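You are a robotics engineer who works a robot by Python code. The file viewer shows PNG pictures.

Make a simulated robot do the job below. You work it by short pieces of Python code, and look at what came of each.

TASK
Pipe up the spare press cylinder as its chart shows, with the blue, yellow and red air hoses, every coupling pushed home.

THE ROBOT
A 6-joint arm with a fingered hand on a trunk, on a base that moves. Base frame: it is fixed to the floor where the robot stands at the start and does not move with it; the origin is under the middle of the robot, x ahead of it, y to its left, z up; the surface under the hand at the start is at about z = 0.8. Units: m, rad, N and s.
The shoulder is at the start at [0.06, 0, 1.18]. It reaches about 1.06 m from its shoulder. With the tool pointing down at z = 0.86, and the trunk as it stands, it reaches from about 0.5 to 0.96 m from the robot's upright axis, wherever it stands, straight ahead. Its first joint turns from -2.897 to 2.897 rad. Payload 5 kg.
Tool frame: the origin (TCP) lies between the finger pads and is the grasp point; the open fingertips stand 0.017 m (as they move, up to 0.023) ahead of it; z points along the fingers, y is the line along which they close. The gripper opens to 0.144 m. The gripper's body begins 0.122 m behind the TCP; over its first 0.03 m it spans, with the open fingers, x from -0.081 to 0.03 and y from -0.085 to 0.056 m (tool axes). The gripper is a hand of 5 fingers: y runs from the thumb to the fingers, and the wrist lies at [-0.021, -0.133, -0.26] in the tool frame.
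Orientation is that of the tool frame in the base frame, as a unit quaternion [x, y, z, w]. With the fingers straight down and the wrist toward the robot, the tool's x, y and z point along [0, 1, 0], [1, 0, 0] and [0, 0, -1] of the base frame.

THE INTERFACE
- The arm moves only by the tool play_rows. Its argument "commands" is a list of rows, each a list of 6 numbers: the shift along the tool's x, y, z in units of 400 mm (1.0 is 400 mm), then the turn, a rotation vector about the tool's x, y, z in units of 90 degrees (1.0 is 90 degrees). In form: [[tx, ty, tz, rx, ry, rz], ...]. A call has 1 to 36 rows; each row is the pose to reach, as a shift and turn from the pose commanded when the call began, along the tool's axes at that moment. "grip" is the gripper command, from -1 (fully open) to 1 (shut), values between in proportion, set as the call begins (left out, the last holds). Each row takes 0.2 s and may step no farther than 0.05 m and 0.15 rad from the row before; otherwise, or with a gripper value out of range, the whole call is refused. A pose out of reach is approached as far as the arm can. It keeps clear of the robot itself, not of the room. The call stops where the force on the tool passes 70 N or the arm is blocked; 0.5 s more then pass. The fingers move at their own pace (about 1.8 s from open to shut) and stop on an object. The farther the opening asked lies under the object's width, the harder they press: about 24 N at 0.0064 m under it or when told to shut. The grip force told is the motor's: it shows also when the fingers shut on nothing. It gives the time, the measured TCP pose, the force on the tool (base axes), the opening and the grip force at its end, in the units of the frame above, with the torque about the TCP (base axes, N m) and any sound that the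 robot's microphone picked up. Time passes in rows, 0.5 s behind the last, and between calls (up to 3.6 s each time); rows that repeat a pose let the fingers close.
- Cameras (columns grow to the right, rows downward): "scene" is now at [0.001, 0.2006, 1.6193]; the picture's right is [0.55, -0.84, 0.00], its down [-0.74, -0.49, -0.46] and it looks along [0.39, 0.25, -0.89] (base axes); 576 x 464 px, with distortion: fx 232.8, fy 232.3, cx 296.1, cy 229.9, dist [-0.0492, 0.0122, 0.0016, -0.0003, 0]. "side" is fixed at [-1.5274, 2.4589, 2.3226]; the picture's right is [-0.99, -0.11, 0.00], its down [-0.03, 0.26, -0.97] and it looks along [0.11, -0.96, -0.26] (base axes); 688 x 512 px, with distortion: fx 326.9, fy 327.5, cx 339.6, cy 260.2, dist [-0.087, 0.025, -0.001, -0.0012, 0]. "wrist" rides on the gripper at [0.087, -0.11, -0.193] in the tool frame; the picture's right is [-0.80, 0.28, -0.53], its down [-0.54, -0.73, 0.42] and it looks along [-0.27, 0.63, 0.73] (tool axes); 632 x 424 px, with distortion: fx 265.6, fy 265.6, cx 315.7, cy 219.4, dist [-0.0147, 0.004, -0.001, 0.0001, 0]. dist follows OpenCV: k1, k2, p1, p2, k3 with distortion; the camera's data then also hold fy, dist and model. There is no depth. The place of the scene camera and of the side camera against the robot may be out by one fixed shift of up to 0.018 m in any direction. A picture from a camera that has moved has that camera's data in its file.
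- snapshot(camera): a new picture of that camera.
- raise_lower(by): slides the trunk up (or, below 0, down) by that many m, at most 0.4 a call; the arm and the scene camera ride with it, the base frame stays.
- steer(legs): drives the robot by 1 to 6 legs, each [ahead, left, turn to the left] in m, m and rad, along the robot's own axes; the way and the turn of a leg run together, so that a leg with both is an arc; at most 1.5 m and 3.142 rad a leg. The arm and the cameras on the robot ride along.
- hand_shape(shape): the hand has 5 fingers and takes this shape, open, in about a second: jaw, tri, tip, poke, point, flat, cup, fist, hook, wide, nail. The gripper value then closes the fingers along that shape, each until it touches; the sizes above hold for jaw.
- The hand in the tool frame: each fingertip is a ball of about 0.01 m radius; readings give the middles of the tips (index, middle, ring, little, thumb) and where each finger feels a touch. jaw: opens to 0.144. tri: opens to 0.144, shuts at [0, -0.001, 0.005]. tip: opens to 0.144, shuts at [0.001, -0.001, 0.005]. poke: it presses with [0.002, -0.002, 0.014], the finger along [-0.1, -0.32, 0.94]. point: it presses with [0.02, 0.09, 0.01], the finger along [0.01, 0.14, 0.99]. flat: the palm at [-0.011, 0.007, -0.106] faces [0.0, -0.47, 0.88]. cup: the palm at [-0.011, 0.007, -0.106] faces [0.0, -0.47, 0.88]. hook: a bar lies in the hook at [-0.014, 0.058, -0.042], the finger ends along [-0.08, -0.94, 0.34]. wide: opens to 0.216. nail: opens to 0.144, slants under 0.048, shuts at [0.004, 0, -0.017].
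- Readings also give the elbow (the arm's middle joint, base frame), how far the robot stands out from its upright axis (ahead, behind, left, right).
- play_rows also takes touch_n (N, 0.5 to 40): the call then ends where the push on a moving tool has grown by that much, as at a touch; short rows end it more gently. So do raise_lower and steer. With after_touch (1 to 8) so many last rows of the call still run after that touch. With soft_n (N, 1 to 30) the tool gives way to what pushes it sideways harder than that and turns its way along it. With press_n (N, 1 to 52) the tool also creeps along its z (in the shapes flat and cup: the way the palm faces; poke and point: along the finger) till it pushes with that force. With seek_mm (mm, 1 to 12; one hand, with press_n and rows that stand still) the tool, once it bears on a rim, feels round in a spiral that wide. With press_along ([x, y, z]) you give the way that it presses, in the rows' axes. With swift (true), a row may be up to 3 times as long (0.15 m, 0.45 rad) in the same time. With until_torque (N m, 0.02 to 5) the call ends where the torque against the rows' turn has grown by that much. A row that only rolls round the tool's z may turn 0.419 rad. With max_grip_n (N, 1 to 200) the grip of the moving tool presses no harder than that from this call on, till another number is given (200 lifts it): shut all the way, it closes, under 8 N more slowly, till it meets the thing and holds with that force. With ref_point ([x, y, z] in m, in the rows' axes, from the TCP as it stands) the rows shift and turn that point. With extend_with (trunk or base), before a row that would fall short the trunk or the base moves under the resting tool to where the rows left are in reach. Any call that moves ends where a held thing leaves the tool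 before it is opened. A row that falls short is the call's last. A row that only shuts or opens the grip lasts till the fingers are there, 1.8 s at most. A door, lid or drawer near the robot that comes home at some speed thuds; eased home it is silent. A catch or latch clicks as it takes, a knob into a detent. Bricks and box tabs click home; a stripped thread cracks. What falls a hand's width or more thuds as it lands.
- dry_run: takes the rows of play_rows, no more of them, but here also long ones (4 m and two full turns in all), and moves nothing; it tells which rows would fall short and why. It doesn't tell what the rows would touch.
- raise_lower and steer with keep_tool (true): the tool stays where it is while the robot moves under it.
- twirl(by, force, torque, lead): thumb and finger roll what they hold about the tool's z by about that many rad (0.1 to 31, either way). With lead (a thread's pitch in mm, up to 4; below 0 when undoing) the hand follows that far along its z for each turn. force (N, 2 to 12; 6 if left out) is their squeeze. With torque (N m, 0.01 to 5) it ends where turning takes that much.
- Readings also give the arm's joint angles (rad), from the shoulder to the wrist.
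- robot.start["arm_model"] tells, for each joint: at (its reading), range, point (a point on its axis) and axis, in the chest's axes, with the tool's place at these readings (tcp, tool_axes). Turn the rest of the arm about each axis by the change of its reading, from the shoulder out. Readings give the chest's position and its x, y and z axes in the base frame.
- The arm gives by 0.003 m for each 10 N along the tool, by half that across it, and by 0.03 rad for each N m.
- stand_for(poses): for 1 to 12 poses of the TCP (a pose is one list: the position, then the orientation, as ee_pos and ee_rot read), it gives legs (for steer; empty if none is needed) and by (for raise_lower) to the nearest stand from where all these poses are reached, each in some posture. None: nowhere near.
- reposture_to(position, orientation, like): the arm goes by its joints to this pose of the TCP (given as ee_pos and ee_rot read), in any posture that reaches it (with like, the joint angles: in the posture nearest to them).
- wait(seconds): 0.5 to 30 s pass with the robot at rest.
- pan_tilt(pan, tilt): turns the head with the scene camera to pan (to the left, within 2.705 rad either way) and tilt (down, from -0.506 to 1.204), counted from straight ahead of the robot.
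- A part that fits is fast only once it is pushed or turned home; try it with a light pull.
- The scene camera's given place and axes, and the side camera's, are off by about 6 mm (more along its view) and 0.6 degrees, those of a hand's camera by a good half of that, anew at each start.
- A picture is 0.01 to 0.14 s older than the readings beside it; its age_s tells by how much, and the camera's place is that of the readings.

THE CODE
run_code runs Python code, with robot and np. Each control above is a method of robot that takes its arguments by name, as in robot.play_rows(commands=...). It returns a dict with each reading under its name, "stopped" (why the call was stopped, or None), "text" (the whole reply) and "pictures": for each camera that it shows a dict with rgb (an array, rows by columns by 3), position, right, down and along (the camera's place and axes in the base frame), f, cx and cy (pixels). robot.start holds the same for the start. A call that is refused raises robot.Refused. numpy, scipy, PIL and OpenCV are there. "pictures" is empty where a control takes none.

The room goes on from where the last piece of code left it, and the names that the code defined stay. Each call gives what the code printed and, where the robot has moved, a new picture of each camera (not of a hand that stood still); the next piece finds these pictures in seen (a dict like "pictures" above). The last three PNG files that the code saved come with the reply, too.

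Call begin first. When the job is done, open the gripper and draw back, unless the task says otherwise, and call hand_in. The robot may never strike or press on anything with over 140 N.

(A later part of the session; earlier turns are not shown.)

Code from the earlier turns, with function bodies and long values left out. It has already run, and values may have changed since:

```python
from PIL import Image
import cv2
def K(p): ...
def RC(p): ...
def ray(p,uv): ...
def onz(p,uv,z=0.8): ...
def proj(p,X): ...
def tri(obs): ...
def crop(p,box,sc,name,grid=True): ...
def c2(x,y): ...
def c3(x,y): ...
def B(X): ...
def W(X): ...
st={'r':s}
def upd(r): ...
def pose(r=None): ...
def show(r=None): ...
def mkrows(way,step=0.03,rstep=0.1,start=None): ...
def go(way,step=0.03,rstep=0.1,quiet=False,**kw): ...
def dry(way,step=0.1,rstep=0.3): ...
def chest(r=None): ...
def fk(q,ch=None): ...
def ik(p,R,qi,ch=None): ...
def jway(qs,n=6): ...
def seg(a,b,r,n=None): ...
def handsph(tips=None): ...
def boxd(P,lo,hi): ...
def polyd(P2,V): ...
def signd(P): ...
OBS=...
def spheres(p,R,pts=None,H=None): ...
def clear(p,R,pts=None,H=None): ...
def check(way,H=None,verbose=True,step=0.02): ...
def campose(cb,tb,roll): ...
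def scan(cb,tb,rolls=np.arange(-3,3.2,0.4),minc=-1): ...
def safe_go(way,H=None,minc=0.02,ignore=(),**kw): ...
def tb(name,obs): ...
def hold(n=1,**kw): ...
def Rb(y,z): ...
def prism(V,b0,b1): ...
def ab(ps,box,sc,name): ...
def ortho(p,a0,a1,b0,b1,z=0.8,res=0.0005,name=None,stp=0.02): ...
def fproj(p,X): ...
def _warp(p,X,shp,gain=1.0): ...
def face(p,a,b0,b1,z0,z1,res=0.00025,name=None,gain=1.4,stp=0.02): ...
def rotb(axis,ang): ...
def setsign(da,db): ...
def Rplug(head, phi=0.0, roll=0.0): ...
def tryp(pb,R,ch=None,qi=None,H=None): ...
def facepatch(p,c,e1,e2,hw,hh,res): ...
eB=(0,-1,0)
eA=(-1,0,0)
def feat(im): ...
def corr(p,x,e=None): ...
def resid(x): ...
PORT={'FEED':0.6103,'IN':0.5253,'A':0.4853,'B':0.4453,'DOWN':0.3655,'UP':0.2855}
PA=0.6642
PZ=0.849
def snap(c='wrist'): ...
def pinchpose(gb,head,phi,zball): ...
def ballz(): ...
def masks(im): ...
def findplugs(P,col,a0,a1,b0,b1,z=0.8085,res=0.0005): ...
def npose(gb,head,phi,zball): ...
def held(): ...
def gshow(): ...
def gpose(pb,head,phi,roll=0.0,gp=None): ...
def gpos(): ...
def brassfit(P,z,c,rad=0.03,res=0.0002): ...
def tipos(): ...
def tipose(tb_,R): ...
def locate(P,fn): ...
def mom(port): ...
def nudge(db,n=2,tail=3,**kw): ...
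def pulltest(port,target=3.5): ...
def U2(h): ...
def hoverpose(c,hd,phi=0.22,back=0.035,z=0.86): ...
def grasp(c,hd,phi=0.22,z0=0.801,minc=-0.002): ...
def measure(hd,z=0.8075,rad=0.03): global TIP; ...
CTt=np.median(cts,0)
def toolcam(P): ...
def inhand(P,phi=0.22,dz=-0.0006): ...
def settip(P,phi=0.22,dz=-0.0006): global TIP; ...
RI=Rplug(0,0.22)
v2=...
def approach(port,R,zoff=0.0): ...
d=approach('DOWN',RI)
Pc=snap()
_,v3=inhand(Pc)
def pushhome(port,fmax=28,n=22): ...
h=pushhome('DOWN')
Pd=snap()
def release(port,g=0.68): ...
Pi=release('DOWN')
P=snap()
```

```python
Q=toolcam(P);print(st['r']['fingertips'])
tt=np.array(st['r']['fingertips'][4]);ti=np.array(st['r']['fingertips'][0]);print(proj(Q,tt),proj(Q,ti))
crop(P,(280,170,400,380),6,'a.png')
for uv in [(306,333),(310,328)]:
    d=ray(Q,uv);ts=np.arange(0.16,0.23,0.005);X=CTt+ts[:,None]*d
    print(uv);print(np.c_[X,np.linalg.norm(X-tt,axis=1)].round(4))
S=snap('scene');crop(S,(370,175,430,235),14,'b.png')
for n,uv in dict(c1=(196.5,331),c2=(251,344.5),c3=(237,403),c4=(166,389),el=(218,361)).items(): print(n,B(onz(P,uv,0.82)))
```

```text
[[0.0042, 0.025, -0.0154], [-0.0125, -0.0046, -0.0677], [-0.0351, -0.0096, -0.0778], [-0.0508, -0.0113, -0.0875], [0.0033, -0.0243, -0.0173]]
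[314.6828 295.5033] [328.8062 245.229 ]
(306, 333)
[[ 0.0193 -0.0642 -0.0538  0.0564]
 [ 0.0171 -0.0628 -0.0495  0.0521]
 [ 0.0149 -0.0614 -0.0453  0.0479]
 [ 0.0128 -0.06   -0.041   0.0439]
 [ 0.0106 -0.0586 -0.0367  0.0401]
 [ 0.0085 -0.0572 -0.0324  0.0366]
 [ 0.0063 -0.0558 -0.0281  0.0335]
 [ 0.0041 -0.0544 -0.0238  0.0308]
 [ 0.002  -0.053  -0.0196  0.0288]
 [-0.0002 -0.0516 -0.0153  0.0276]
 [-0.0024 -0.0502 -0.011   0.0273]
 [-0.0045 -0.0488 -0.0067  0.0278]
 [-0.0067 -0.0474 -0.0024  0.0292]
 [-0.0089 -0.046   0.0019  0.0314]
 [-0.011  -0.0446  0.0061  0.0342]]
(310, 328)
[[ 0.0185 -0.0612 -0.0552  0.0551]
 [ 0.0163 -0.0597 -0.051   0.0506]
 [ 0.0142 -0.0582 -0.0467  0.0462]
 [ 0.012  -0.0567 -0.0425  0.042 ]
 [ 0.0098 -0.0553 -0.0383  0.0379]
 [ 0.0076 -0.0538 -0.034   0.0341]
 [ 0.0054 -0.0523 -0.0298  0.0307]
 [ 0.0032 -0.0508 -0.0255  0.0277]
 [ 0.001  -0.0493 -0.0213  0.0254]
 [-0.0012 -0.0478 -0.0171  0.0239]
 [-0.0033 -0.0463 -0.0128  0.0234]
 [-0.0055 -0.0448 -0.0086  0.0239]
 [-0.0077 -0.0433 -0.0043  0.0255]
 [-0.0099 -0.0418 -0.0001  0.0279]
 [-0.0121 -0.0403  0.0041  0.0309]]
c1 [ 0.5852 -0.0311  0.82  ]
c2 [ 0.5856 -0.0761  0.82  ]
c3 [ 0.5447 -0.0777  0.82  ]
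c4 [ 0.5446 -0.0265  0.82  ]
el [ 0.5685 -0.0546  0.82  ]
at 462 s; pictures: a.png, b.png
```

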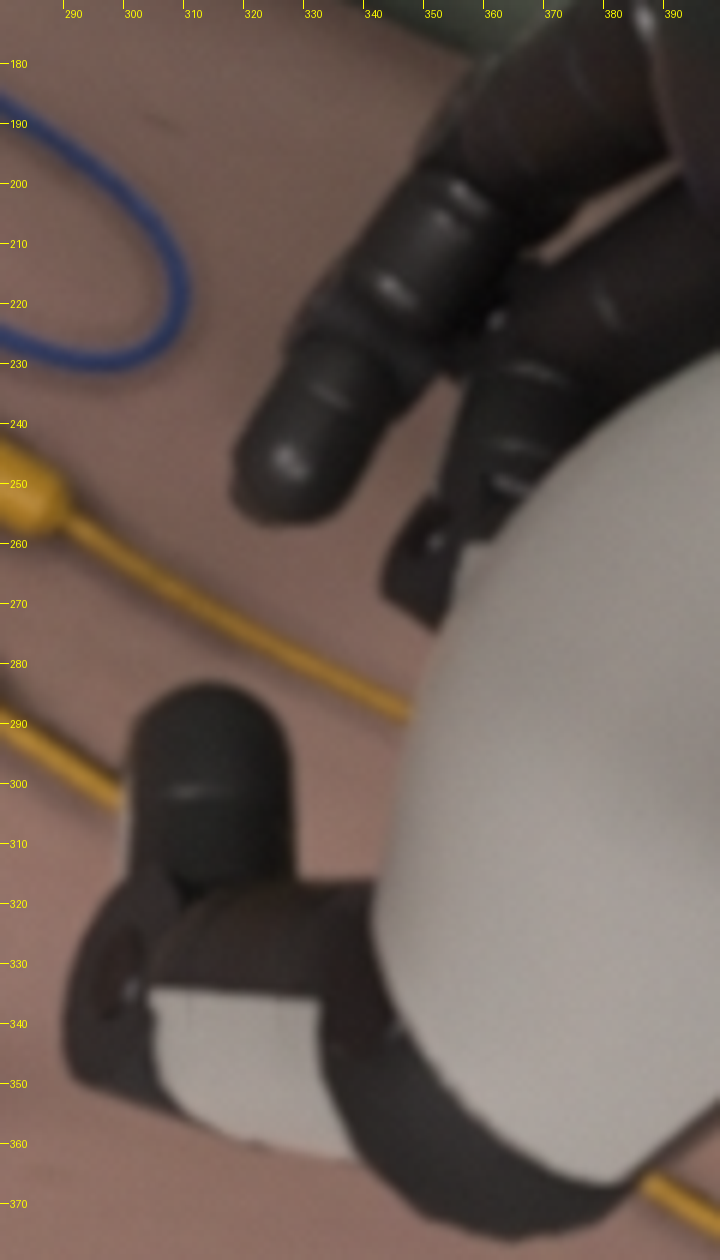

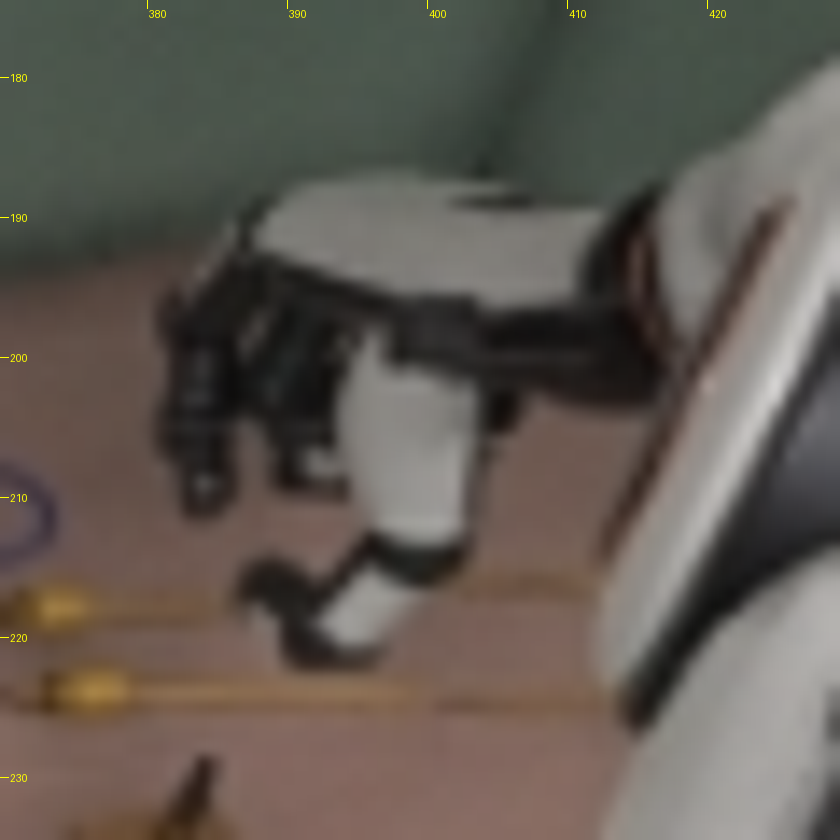

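```python
def handsph(tips=None,_old=handsph):
    S=_old(tips);t=np.array((tips if tips is not None else st['r']['fingertips'])[4])
    if t[2]<-0.008:
        ip=t+[-0.001,-0.028,-0.005];S=np.r_[S,np.array(seg(t,ip,0.012)+seg(ip,ip+[-0.005,-0.003,-0.04],0.014))]
    return S
OBS['block']=lambda P:np.minimum(boxd(P,(0.543,-0.08,0.8),(0.587,-0.026,0.822)),boxd(P,(0.56,-0.061,0.8),(0.576,-0.046,0.872)))
p,R=pose();go([(p+W([0.02,0,0.03]),R)],quiet=True)
upd(robot.hand_shape(shape='tip'));r=hold(8,grip=0.72);print(r['finger_gap'],r['fingertips'])
g=np.array([0.6843,-0.081])+np.array([0.0015,0]);hh=1.36;ph=0.05
safe_go([pinchpose(g,hh,ph,0.85),pinchpose(g,hh,ph,0.83)],step=0.015,minc=0.008)
r=go([pinchpose(g,hh,ph,0.805)],step=0.0015,touch_n=4);print(ballz(),r.get('touch'))
Pa=snap();crop(Pa,(240,210,380,350),6,'a.png')
```

```text
0.0197 [[0.001, 0.0188, 0.0061], [-0.0134, -0.0048, -0.0672], [-0.0351, -0.0096, -0.0778], [-0.0519, -0.0109, -0.0873], [0.0002, -0.0208, 0.0041]]
min clear {'bench': 0.018, 'wall': 0.105, 'plate': 0.138, 'block': 0.043} ikerr 0.0 q end [ 0.78  1.08  0.    1.13  0.64  0.6  -1.32]
stop: None | t 469.0 | bench pos [ 0.6861 -0.0814  0.8354] | F [-0.1 -1.2  0.4] T [ 0.04 -0.03 -0.01] | gap 0.0197 0.1
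   axes(bench) x [0.211 0.976 0.049] y [ 0.977 -0.211 -0.   ] z [ 0.01   0.048 -0.999] q [0.777, 1.084, 0.0, 1.122, 0.63, 0.602, -1.309]
stop: stopped in row 15: the force on the tool changed by as much as was asked; the commanded pose now lies on the row's line, as far along as the tool got | t 472.5 | bench pos [ 0.6859 -0.0834  0.8171] | F [-1.2 -0.4  3. ] T [-0.03 -0.08  0.  ] | gap 0.0185 0.1
   axes(bench) x [0.211 0.976 0.049] y [ 0.977 -0.211 -0.   ] z [ 0.01   0.048 -0.999] q [0.777, 1.122, 0.0, 1.101, 0.658, 0.588, -1.332]
[[ 0.7045 -0.0861  0.811 ]
 [ 0.6656 -0.0787  0.813 ]] [[0.0051, 0.0227, 0.0183], None, None, None, None]
at 472 s; pictures: scene, wrist, side, a.png
```

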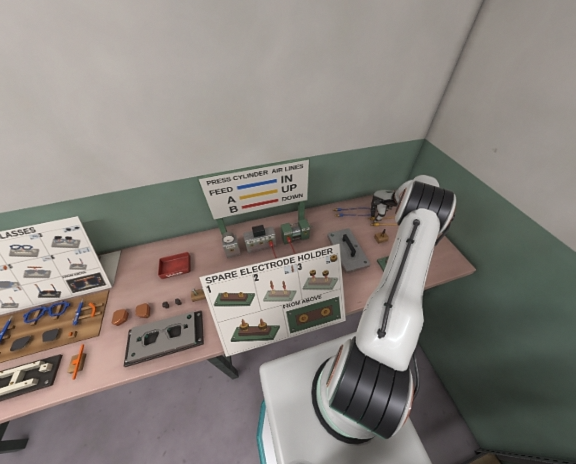

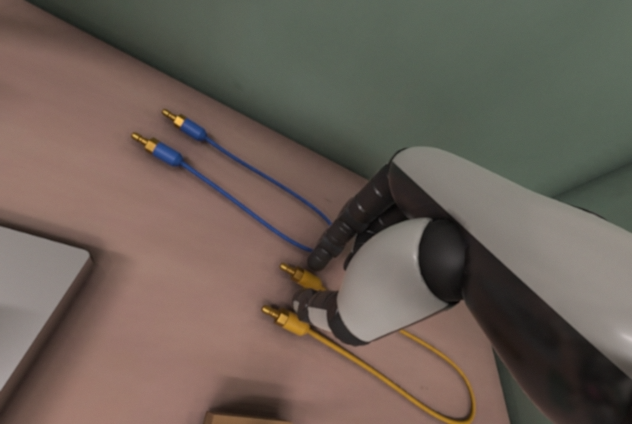

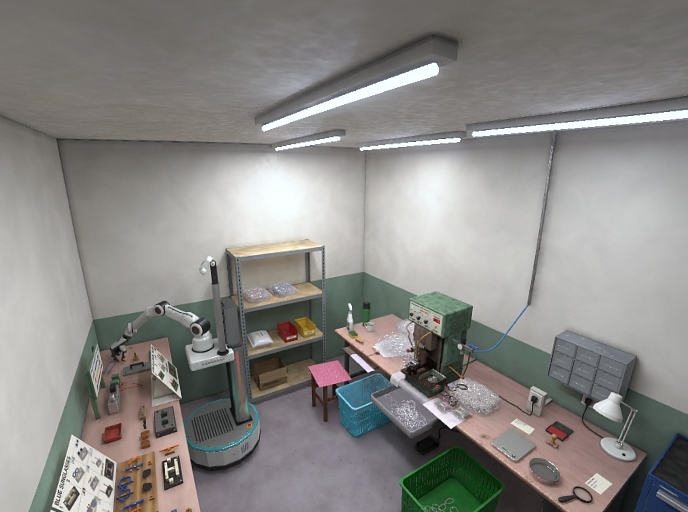

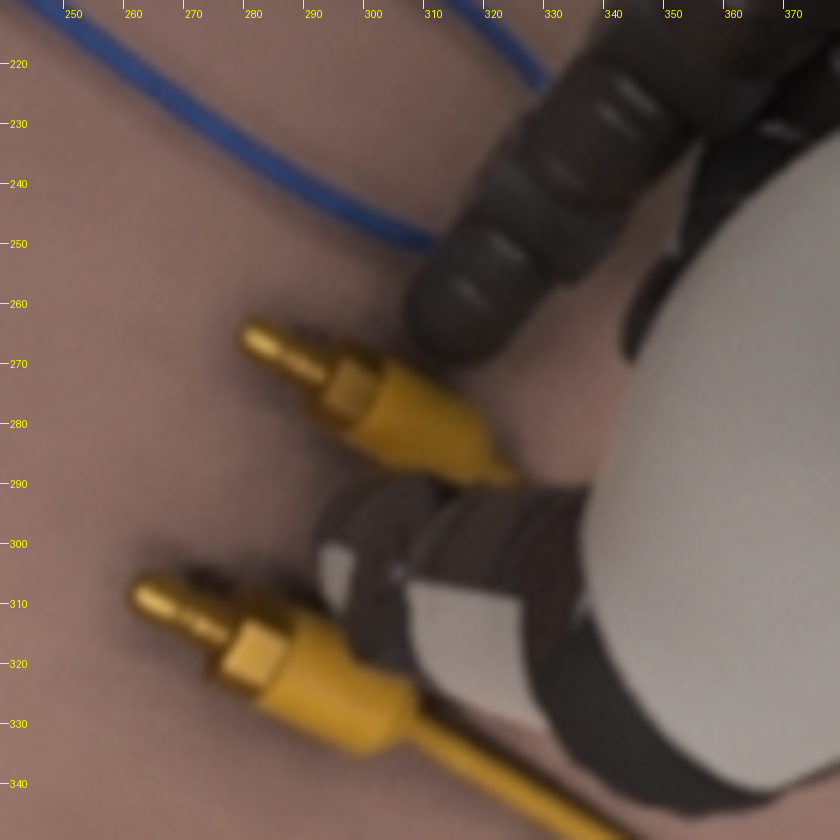

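```python
r=hold(8,grip=1,max_grip_n=3,press_n=2.5);show();gshow()
if r['finger_gap']>0.004:
    z=ballz()[:,2].mean()
    r=go([pinchpose((0.689,-0.04),1.42,ph,z),pinchpose((0.687,0.012),1.5,ph,z)],step=0.003,rstep=0.04,press_n=2.0);gshow()
Pa=snap()
r=hold(4,grip=0.68)
p,R=pose()
go([(p+W([0,0,0.02]),R),(p+W([-0.004,-0.03,0.055]),R)],step=0.01)
P=snap();ortho(P,0.62,0.78,-0.10,0.08,0.8075,0.00018,'a.png',0.01)
```

```text
stop: None | t 475.1 | bench pos [ 0.686  -0.0827  0.8185] | F [0.7 0.3 3.8] T [ 0.02 -0.04  0.02] | gap 0.0024 2.9
   axes(bench) x [0.211 0.976 0.048] y [ 0.977 -0.211  0.001] z [ 0.011  0.046 -0.999] q [0.777, 1.119, 0.0, 1.105, 0.66, 0.588, -1.335]
  gap 0.0024 touch [[0.0018, 0.0059, 0.0098], None, None, None, [-0.0002, -0.007, 0.0097]] heard None
stop: None | t 478.9 | bench pos [ 0.681  -0.1121  0.8734] | F [ 0.2 -0.  -0.7] T [ 0.01  0.   -0.02] | gap 0.025 0.0
   axes(bench) x [0.211 0.976 0.049] y [ 0.977 -0.211 -0.   ] z [ 0.01   0.048 -0.999] q [0.812, 1.082, 0.0, 1.026, 0.513, 0.712, -1.257]
at 479 s; pictures: scene, wrist, side, a.png
```

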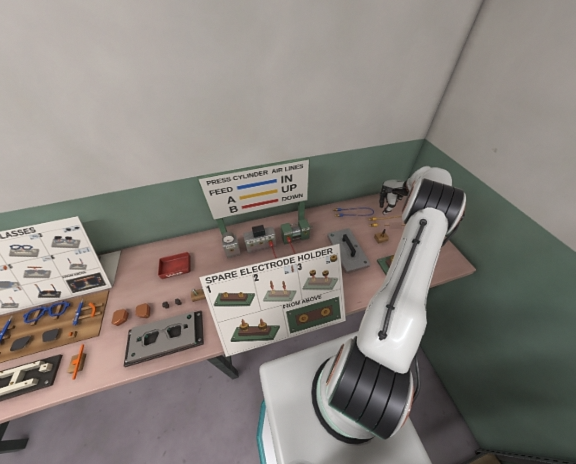

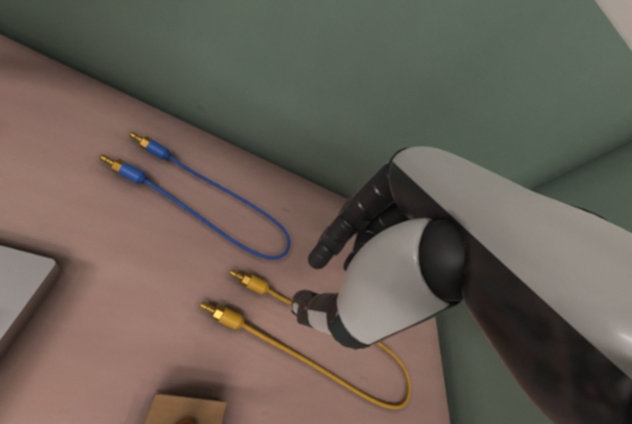

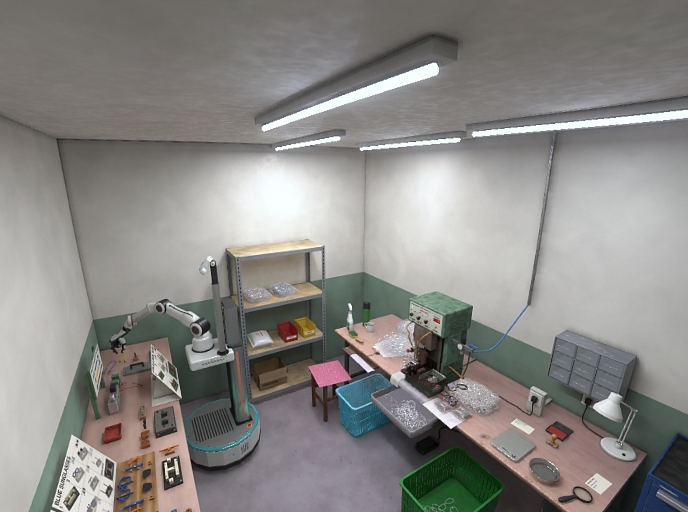

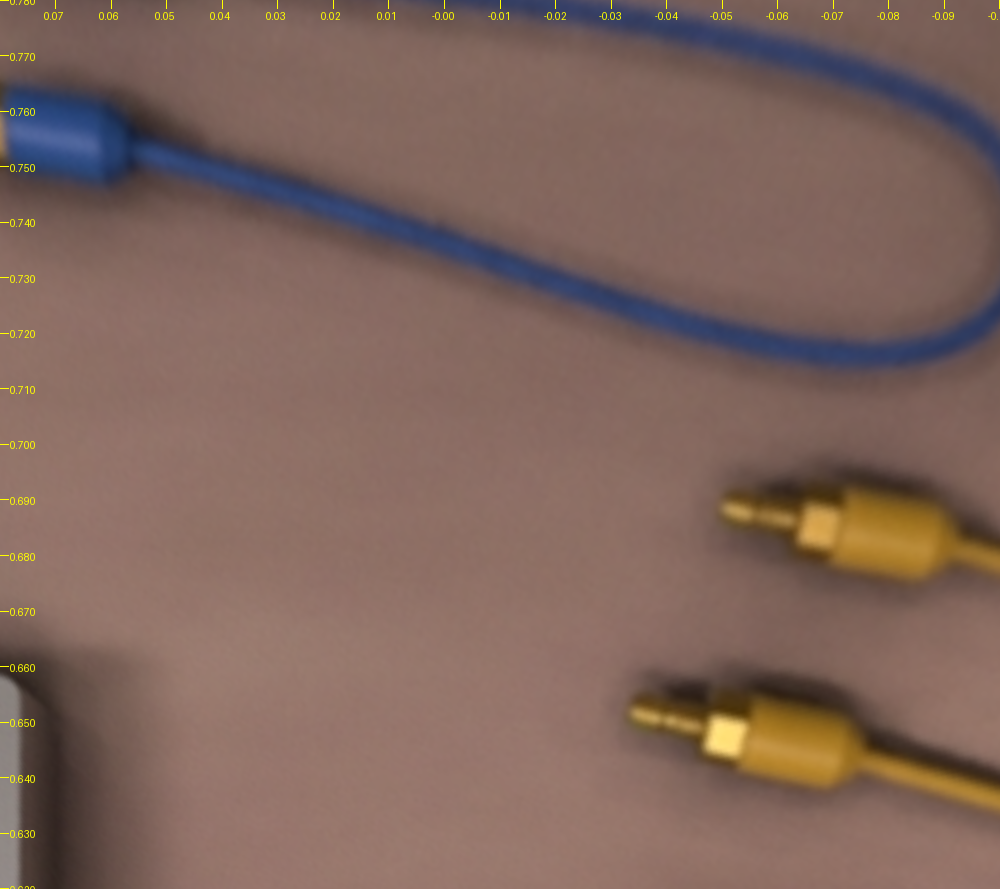

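```python
def held():
    r=st['r'];t=r.get('touch')
    if not t or t[0] is None or t[4] is None: return r['finger_gap']>0.004 and not r['stopped']
    return t[0][1]-t[4][1]>0.008 and 'left the tool' not in (r['stopped'] or '')
r=hold(4,grip=0.73);print(r['finger_gap'],r['fingertips'])
P2=snap();i1=ortho(P2,0.62,0.72,-0.11,0.0,0.8075,0.00018,None,0.01)
g=np.array([0.6833,-0.0785])+np.array([0.0015,0]);hh=1.39
safe_go([pinchpose(g,hh,ph,0.85),pinchpose(g,hh,ph,0.83)],step=0.015,minc=0.008)
r=go([pinchpose(g,hh,ph,0.805)],step=0.0015,touch_n=4);print(ballz(),r.get('touch'))
Pa=snap()
if ballz()[:,2].mean()<0.814:
    r=hold(6,grip=1,max_grip_n=3,press_n=2.5);show();gshow()
    if held():
        z=ballz()[:,2].mean()
        r=go([pinchpose((0.689,-0.04),1.42,ph,z),pinchpose((0.689,0.03),1.5,ph,z)],step=0.0035,rstep=0.04,press_n=2.0);gshow()
Pb=snap();ab([Pa,Pb],(240,220,360,340),5,'b.png')
r=hold(4,grip=0.68)
p,R=pose()
go([(p+W([0,0,0.02]),R),(p+W([-0.004,-0.03,0.055]),R)],step=0.01)
P=snap();ortho(P,0.62,0.78,-0.10,0.08,0.8075,0.00018,'a.png',0.01)
```

```text
0.0191 [[0.0014, 0.0196, 0.0059], [-0.0119, -0.0059, -0.0671], [-0.0354, -0.0097, -0.0784], [-0.0523, -0.0117, -0.0864], [-0.0005, -0.0214, 0.0038]]
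min clear {'bench': 0.018, 'wall': 0.105, 'plate': 0.136, 'block': 0.041} ikerr 0.0 q end [ 0.78  1.08  0.    1.13  0.65  0.62 -1.36]
stop: None | t 481.7 | bench pos [ 0.685  -0.0792  0.8356] | F [0.2 0.1 0.1] T [ 0.01 -0.02  0.01] | gap 0.0191 0.1
   axes(bench) x [0.181 0.982 0.049] y [ 0.983 -0.181 -0.004] z [ 0.005  0.049 -0.999] q [0.778, 1.094, 0.0, 1.105, 0.623, 0.634, -1.342]
stop: stopped in row 14: the force on the tool changed by as much as was asked; the commanded pose now lies on the row's line, as far along as the tool got | t 485.1 | bench pos [ 0.6859 -0.0801  0.818 ] | F [-0.9  0.3  1. ] T [ 0.02 -0.05  0.01] | gap 0.0207 0.1
   axes(bench) x [0.178 0.983 0.05 ] y [ 0.984 -0.179  0.005] z [ 0.014  0.048 -0.999] q [0.78, 1.124, 0.0, 1.101, 0.677, 0.609, -1.389]
[[ 0.7055 -0.0819  0.8123]
 [ 0.6648 -0.0766  0.8141]] [[0.005, 0.0215, 0.0185], None, None, None, None]
stop: None | t 487.1 | bench pos [ 0.686  -0.0804  0.818 ] | F [-0.1  0.1  2. ] T [ 0.01 -0.02 -0.02] | gap 0.0081 3.0
   axes(bench) x [0.181 0.982 0.05 ] y [ 0.983 -0.181  0.005] z [ 0.014  0.048 -0.999] q [0.78, 1.124, 0.0, 1.098, 0.672, 0.611, -1.382]
  gap 0.0081 touch [[0.0022, 0.0056, 0.0093], None, None, None, [0.0005, -0.0113, 0.0094]] heard None
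stop: None | t 494.1 | bench pos [0.6887 0.0289 0.8187] | F [ 0.8 -0.3  1.6] T [ 0.02 -0.02  0.03] | gap 0.006 2.7
   axes(bench) x [0.066 0.996 0.051] y [ 0.998 -0.066 -0.002] z [ 0.001  0.051 -0.999] q [0.667, 0.972, 0.0, 1.398, 0.915, 0.511, -1.6]
  gap 0.006 touch [[0.0024, 0.0076, 0.0107], None, None, None, [0.0003, -0.0073, 0.0075]] heard None
stop: None | t 498.3 | bench pos [0.6847 0.0006 0.8746] | F [0.9 1.2 0.2] T [0.01 0.   0.01] | gap 0.0242 0.1
   axes(bench) x [0.066 0.996 0.051] y [ 0.998 -0.066 -0.002] z [ 0.001  0.051 -0.999] q [0.709, 0.908, 0.0, 1.354, 0.724, 0.614, -1.475]
at 498 s; pictures: scene, wrist, side, b.png, a.png
```

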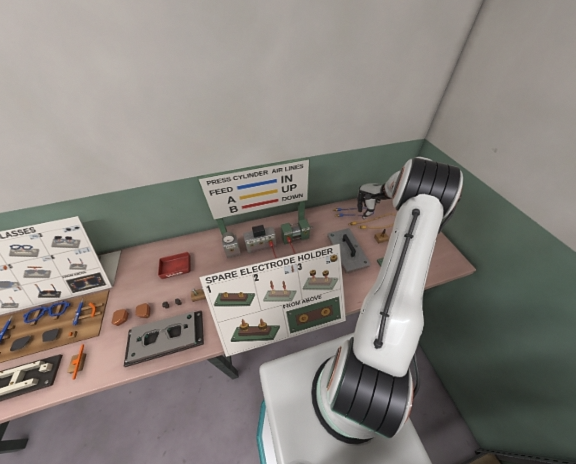

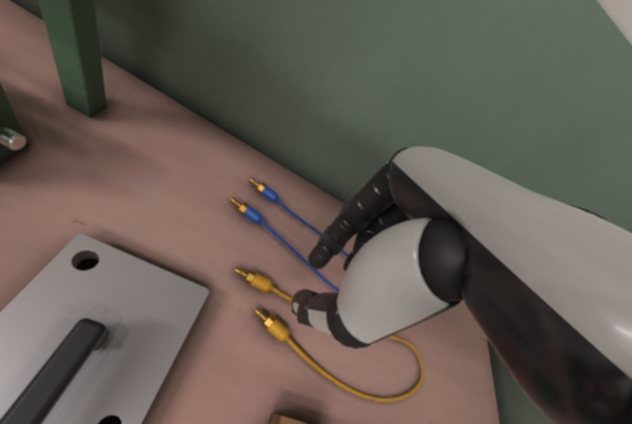

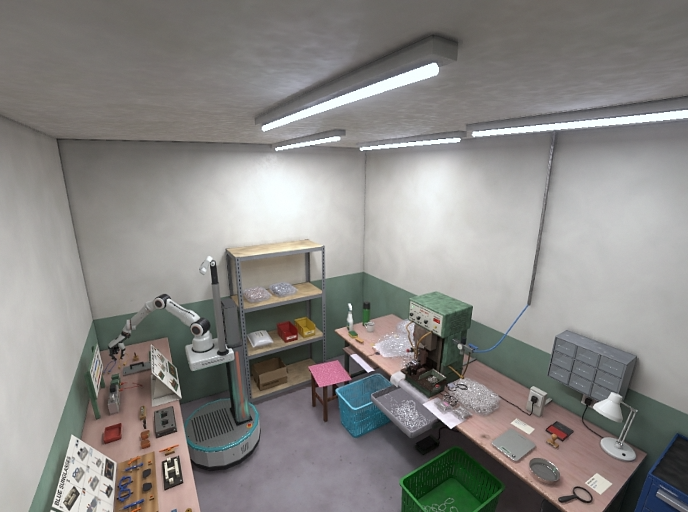

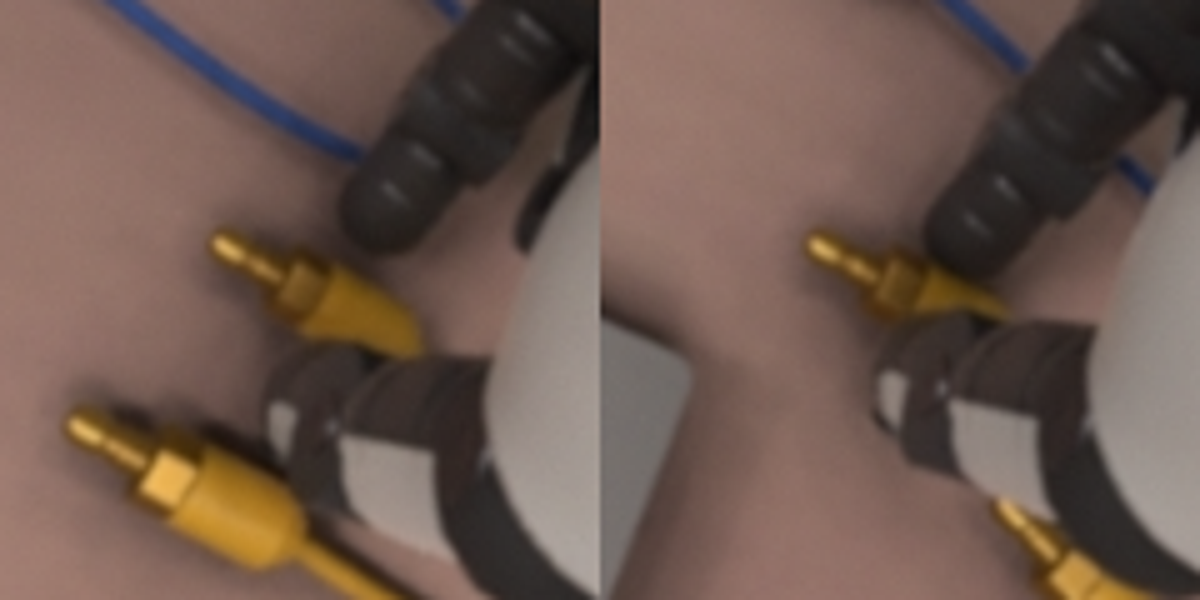

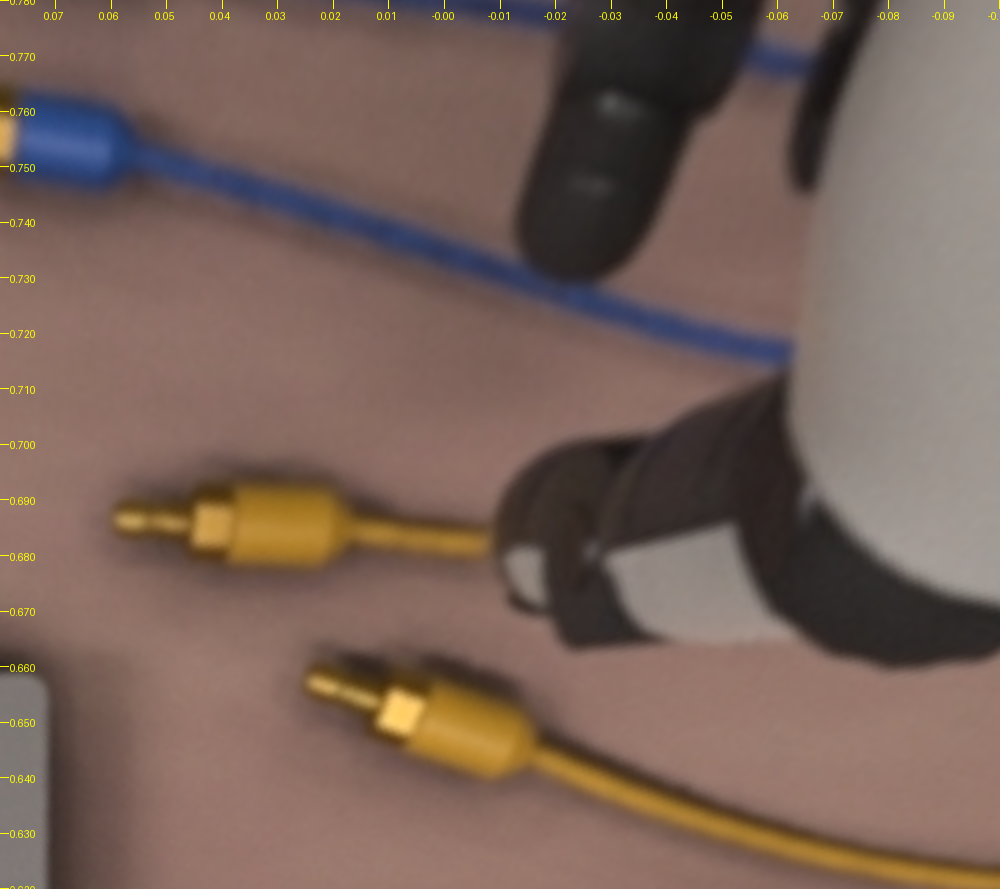

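```python
def track(Pold,Pnew,c,z=0.8075,hw=0.02,mg=0.012):
    res=0.0003;cc=(c[0],c[1],z)
    T,_=facepatch(Pold,cc,eB,eA,hw,hw*0.7,res);I,_=facepatch(Pnew,cc,eB,eA,hw+mg,hw*0.7+mg,res)
    M=cv2.matchTemplate(feat(I),feat(T),cv2.TM_CCOEFF_NORMED);_,mx,_,(x,y)=cv2.minMaxLoc(M)
    return ((x-(M.shape[1]-1)/2)*res*np.array(eB)+(y-(M.shape[0]-1)/2)*res*np.array(eA))[:2],round(mx,2)
Pold=P;c=np.array([0.6488,-0.0037]);hd=1.275
p,R=pose();go([(p+W([0,0,0.02]),R)],quiet=True)
upd(robot.hand_shape(shape='nail'));r=hold(8,grip=0.66);print(r['finger_gap'],r['fingertips'])
safe_go([hoverpose(c,hd,0.22,0.015,0.865)],step=0.02,minc=0.01)
P=snap();sh,mx=track(Pold,P,c+0.01*U2(hd));print(sh,mx)
ortho(P,0.62,0.70,-0.04,0.06,0.8075,0.00013,'b.png',0.01)
if mx>0.75 and np.linalg.norm(sh)<0.003:
    if grasp(c+sh/2,hd):
        for f in (8,12): r=hold(4,grip=1,max_grip_n=f);print(r['finger_force']);gshow()
        v1=settip(snap())
        p,R=pose();go([(p+W([0,0,0.03]),R)],step=0.006);gshow()
        v2=settip(snap());Image.fromarray(np.concatenate([v1,v2],1)).save('a.png')
```

```text
0.0257 [[0.0031, 0.0228, -0.0164], [-0.0124, -0.0044, -0.0674], [-0.0359, -0.01, -0.0781], [-0.0526, -0.0111, -0.0878], [0.0025, -0.0243, -0.0182]]
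min clear {'bench': 0.056, 'wall': 0.101, 'plate': 0.083, 'handle': 0.108, 'block': 0.025, 'green': 0.13, 'nuts': 0.135} ikerr 0.0 q end [ 0.8   0.91  0.    1.44  0.92  0.61 -1.47]
stop: None | t 504.9 | bench pos [ 0.6464 -0.0181  0.8502] | F [ 0.1 -0.5 -0.6] T [-0.01 -0.03  0.  ] | gap 0.0257 0.1
   axes(bench) x [0.28  0.935 0.219] y [ 0.958 -0.288  0.006] z [ 0.069  0.208 -0.976] q [0.799, 0.92, 0.0, 1.433, 0.93, 0.611, -1.482]
[-0.0003 -0.0009] 0.98
min clear {'bench': 0.027, 'wall': 0.132, 'plate': 0.057, 'handle': 0.094, 'block': 0.024, 'green': 0.124, 'nuts': 0.121} ikerr 0.0 q end [ 0.78  0.95  0.    1.45  1.02  0.56 -1.55]
stop: None | t 506.5 | bench pos [ 0.6491 -0.0054  0.8207] | F [-0.6  0.2 -0.6] T [ 0.02 -0.    0.02] | gap 0.0257 0.1
   axes(bench) x [0.287 0.933 0.219] y [ 0.956 -0.292 -0.009] z [ 0.056  0.212 -0.976] q [0.778, 0.962, 0.0, 1.438, 0.99, 0.571, -1.511]
min clear {'bench': 0.0, 'wall': 0.132, 'plate': 0.051, 'handle': 0.094, 'block': 0.015, 'green': 0.117, 'nuts': 0.103} ikerr 0.0 q end [ 0.78  1.01  0.    1.43  1.09  0.55 -1.61]
 pre [ 0.6485 -0.0051  0.8156] None
 down [ 0.6482 -0.004   0.8086] [[-0.003, 0.0162, -0.0073], None, None, None, [-0.0029, -0.015, -0.007]] [1.4763 1.2612 3.3   ]
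 shut [ 0.6485 -0.0043  0.8072] [ 0.2495 -0.8233  3.4   ]
  gap 0.0061 touch [[0.0068, 0.0031, -0.0139], None, None, None, [0.0042, -0.0082, -0.0132]] heard None
7.4
  gap 0.0057 touch [[0.0068, 0.0036, -0.0144], None, None, None, [0.0039, -0.0089, -0.0114]] heard None
12.0
  gap 0.0046 touch [[0.0069, 0.0039, -0.0144], None, None, None, [0.0047, -0.008, -0.0111]] heard None
 tip ahead 0.0393 side 0.0096 width 0.0047 TIP [ 0.0422 -0.0106 -0.0048]
stop: None | t 516.2 | bench pos [ 0.6494 -0.005   0.8235] | F [-0.5 -0.3  0.8] T [-0.01 -0.01  0.  ] | gap 0.0037 5.5
   axes(bench) x [0.285 0.935 0.209] y [ 0.956 -0.292  0.005] z [ 0.066  0.199 -0.978] q [0.777, 0.955, 0.0, 1.45, 1.028, 0.559, -1.548]
  gap 0.0037 touch [[0.0064, 0.0035, -0.0135], None, None, None, [0.0062, -0.0079, -0.0137]] heard None
 tip ahead 0.045 side 0.005 width 0.0138 TIP [ 0.0478 -0.006  -0.0036]
at 516 s; pictures: scene, wrist, side, b.png, a.png
```

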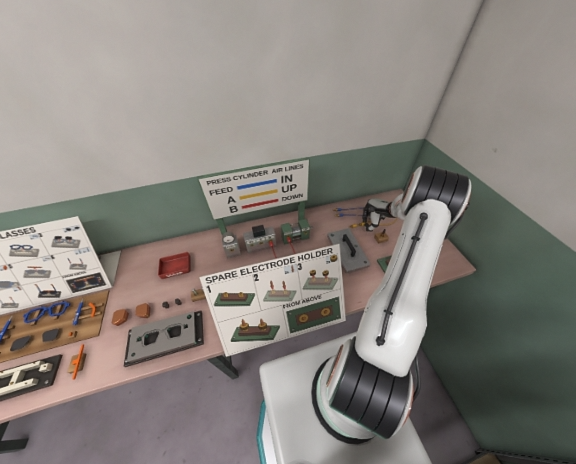

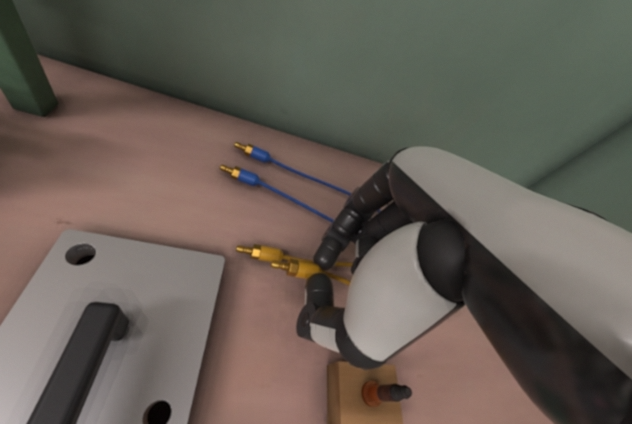

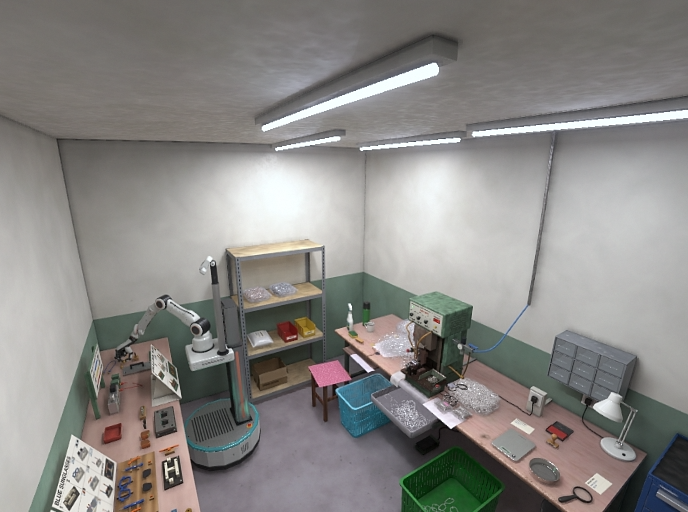

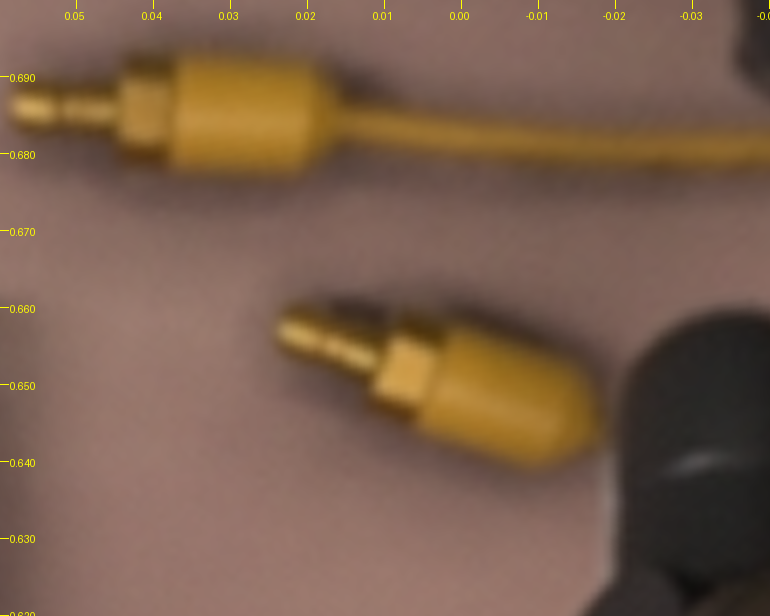

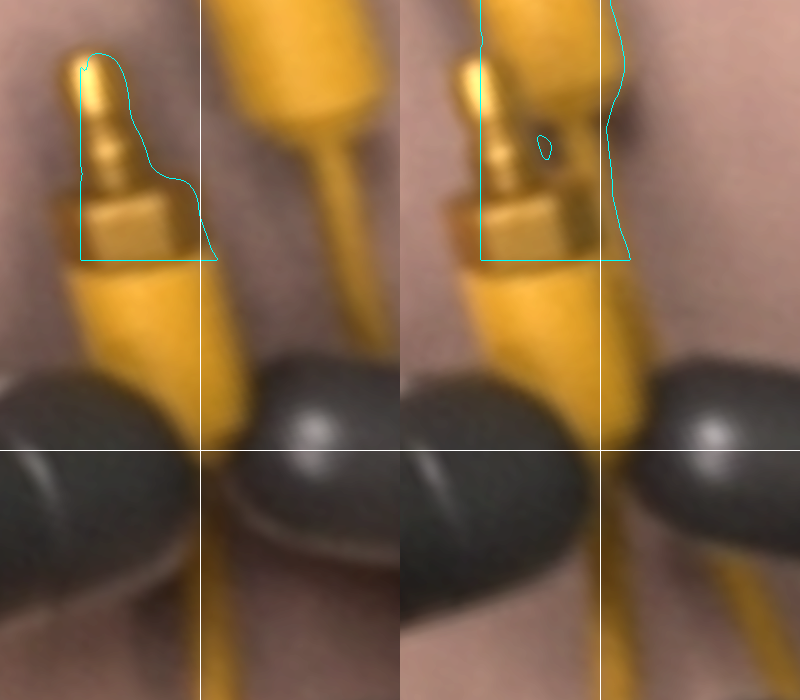

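```python
p,R=pose()
r=go([(p+W([0,0,-0.032]),R)],step=0.003,touch_n=3);print(gpos());gshow()
r=hold(5,grip=0.66);gshow()
p,R=pose();go([(p+W([0,0,0.012]),R)],step=0.004)
P=snap();upd(robot.wait(seconds=1.5));P2=snap()
ims=[ortho(P_,0.61,0.71,-0.04,0.07,0.8075,0.00015,None,0.01) for P_ in (P,P2)]
Image.fromarray(np.concatenate([np.array(i) for i in ims],1)).save('a.png')
```

```text
stop: stopped in row 11: the force on the tool changed by as much as was asked; the commanded pose now lies on the row's line, as far along as the tool got | t 519.0 | bench pos [ 0.6494 -0.0071  0.7944] | F [-0.5  0.7  1.2] T [-0.05  0.   -0.01] | gap 0.003 6.9
   axes(bench) x [0.285 0.935 0.213] y [ 0.956 -0.292  0.   ] z [ 0.062  0.204 -0.977] q [0.778, 1.012, 0.0, 1.424, 1.086, 0.548, -1.607]
[ 0.6487 -0.0059  0.8089]
  gap 0.003 touch [[0.0073, 0.004, -0.0141], None, None, None, [0.0056, -0.0077, -0.0123]] heard None
  gap 0.023 touch [None, None, None, None, [-0.0015, -0.0152, -0.007]] heard None
stop: None | t 522.1 | bench pos [ 0.6493 -0.0051  0.8065] | F [ 0.2 -0.1  0. ] T [-0.    0.01 -0.02] | gap 0.0238 0.0
   axes(bench) x [0.285 0.935 0.213] y [ 0.956 -0.292  0.   ] z [ 0.062  0.204 -0.977] q [0.778, 0.986, 0.0, 1.438, 1.061, 0.552, -1.583]
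at 524 s; pictures: scene, wrist, side, a.png
```

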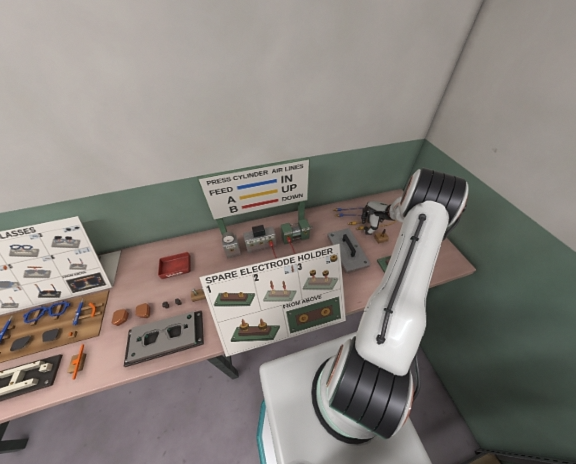

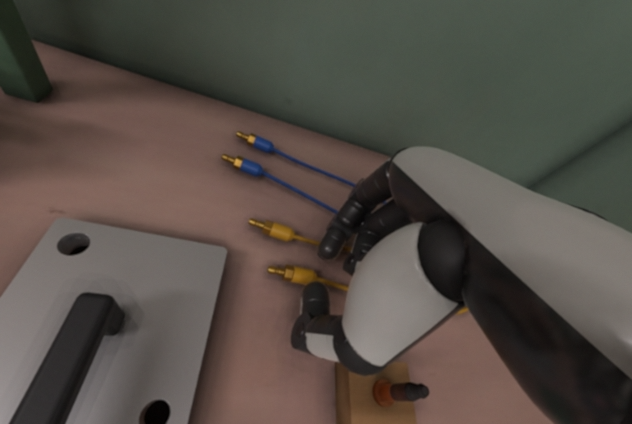

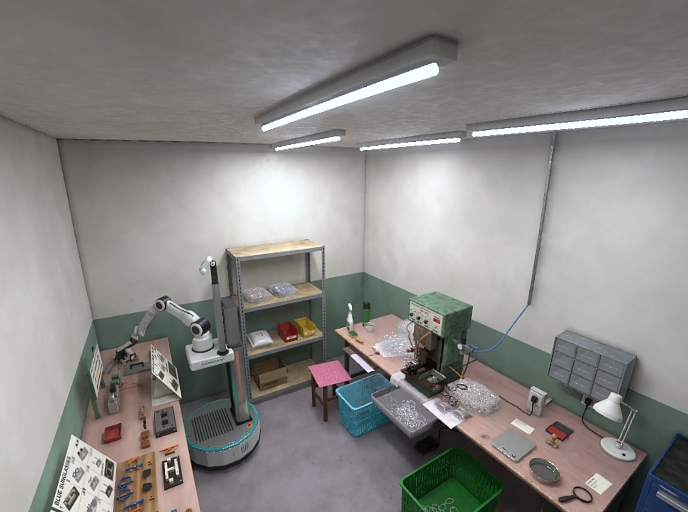

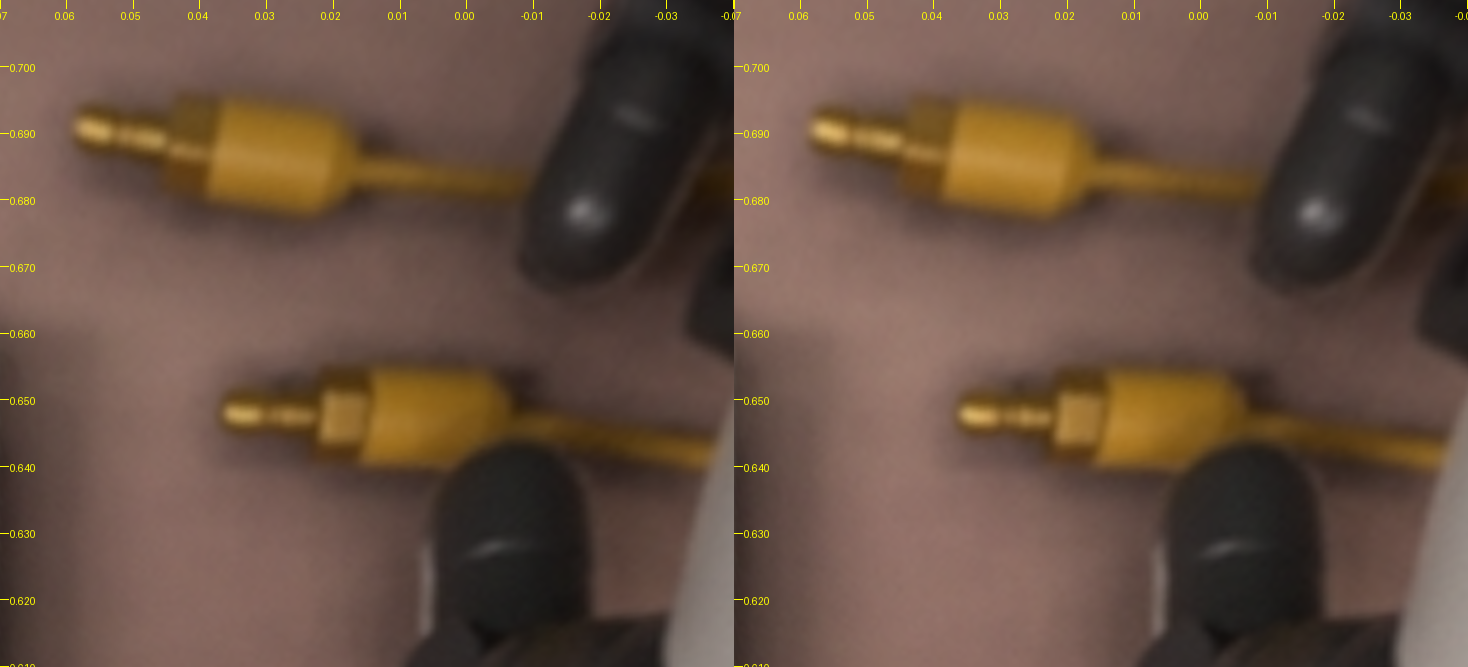

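```python
c=np.array([0.6471,0.008]);hd=1.54
p,R=pose();go([(p+W([0,0,0.012]),R)],step=0.004,quiet=True)
if grasp(c,hd,0.0):
    for f in (8,12): r=hold(4,grip=1,max_grip_n=f);print(r['finger_force']);gshow()
    v1=settip(snap(),0.0)
    p,R=pose();go([(p+W([0,0,0.03]),R)],step=0.006);gshow()
    v2=settip(snap(),0.0);Image.fromarray(np.concatenate([v1,v2],1)).save('a.png')
```

```text
min clear {'bench': 0.025, 'wall': 0.129, 'plate': 0.055, 'handle': 0.089, 'block': 0.026, 'green': 0.122, 'nuts': 0.122} ikerr 0.0 q end [ 0.73  0.91  0.    1.5   0.99  0.51 -1.79]
stop: None | t 525.7 | bench pos [0.6469 0.0039 0.8222] | F [ 0.1  0.4 -0.2] T [-0.01  0.01 -0.02] | gap 0.0238 0.0
   axes(bench) x [0.028 1.    0.001] y [ 1.    -0.028 -0.003] z [-0.003  0.001 -1.   ] q [0.731, 0.92, 0.0, 1.485, 0.969, 0.52, -1.782]
min clear {'bench': 0.0, 'wall': 0.129, 'plate': 0.05, 'handle': 0.087, 'block': 0.02, 'green': 0.118, 'nuts': 0.119} ikerr 0.0 q end [ 0.73  0.97  0.    1.47  1.06  0.5  -1.86]
 pre [0.6486 0.0088 0.814 ] None
 down [0.6489 0.0079 0.8077] [[0.0093, 0.0159, -0.0057], None, None, None, None] [0.3843 0.3351 3.1   ]
 shut [0.6488 0.0076 0.8079] [0.561  0.0728 2.4   ]
  gap 0.0075 touch [[0.0067, 0.0057, -0.0107], None, None, None, [0.0024, -0.0081, -0.0157]] heard None
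8.5
  gap 0.0076 touch [[0.0045, 0.0044, -0.014], None, None, None, [0.0039, -0.0086, -0.0151]] heard None
12.0
  gap 0.0072 touch [[0.0054, 0.0049, -0.014], None, None, None, [0.0045, -0.0077, -0.0148]] heard None
 tip ahead 0.0289 side 0.0027 width 0.0071 TIP [ 0.0329 -0.0037 -0.0134]
stop: None | t 535.9 | bench pos [0.648  0.0041 0.8228] | F [ 0.2  0.5 -1. ] T [ 0.01 -0.02 -0.04] | gap 0.0072 12.4
   axes(bench) x [ 0.032  0.999 -0.004] y [ 0.999 -0.032  0.   ] z [-0.    -0.004 -1.   ] q [0.728, 0.916, 0.0, 1.489, 0.977, 0.51, -1.784]
  gap 0.0072 touch [[0.005, 0.005, -0.0132], None, None, None, [0.004, -0.0079, -0.0148]] heard None
 tip ahead 0.045 side -0.0032 width 0.0118 TIP [ 0.049   0.0022 -0.0134]
at 536 s; pictures: scene, wrist, side, a.png
```

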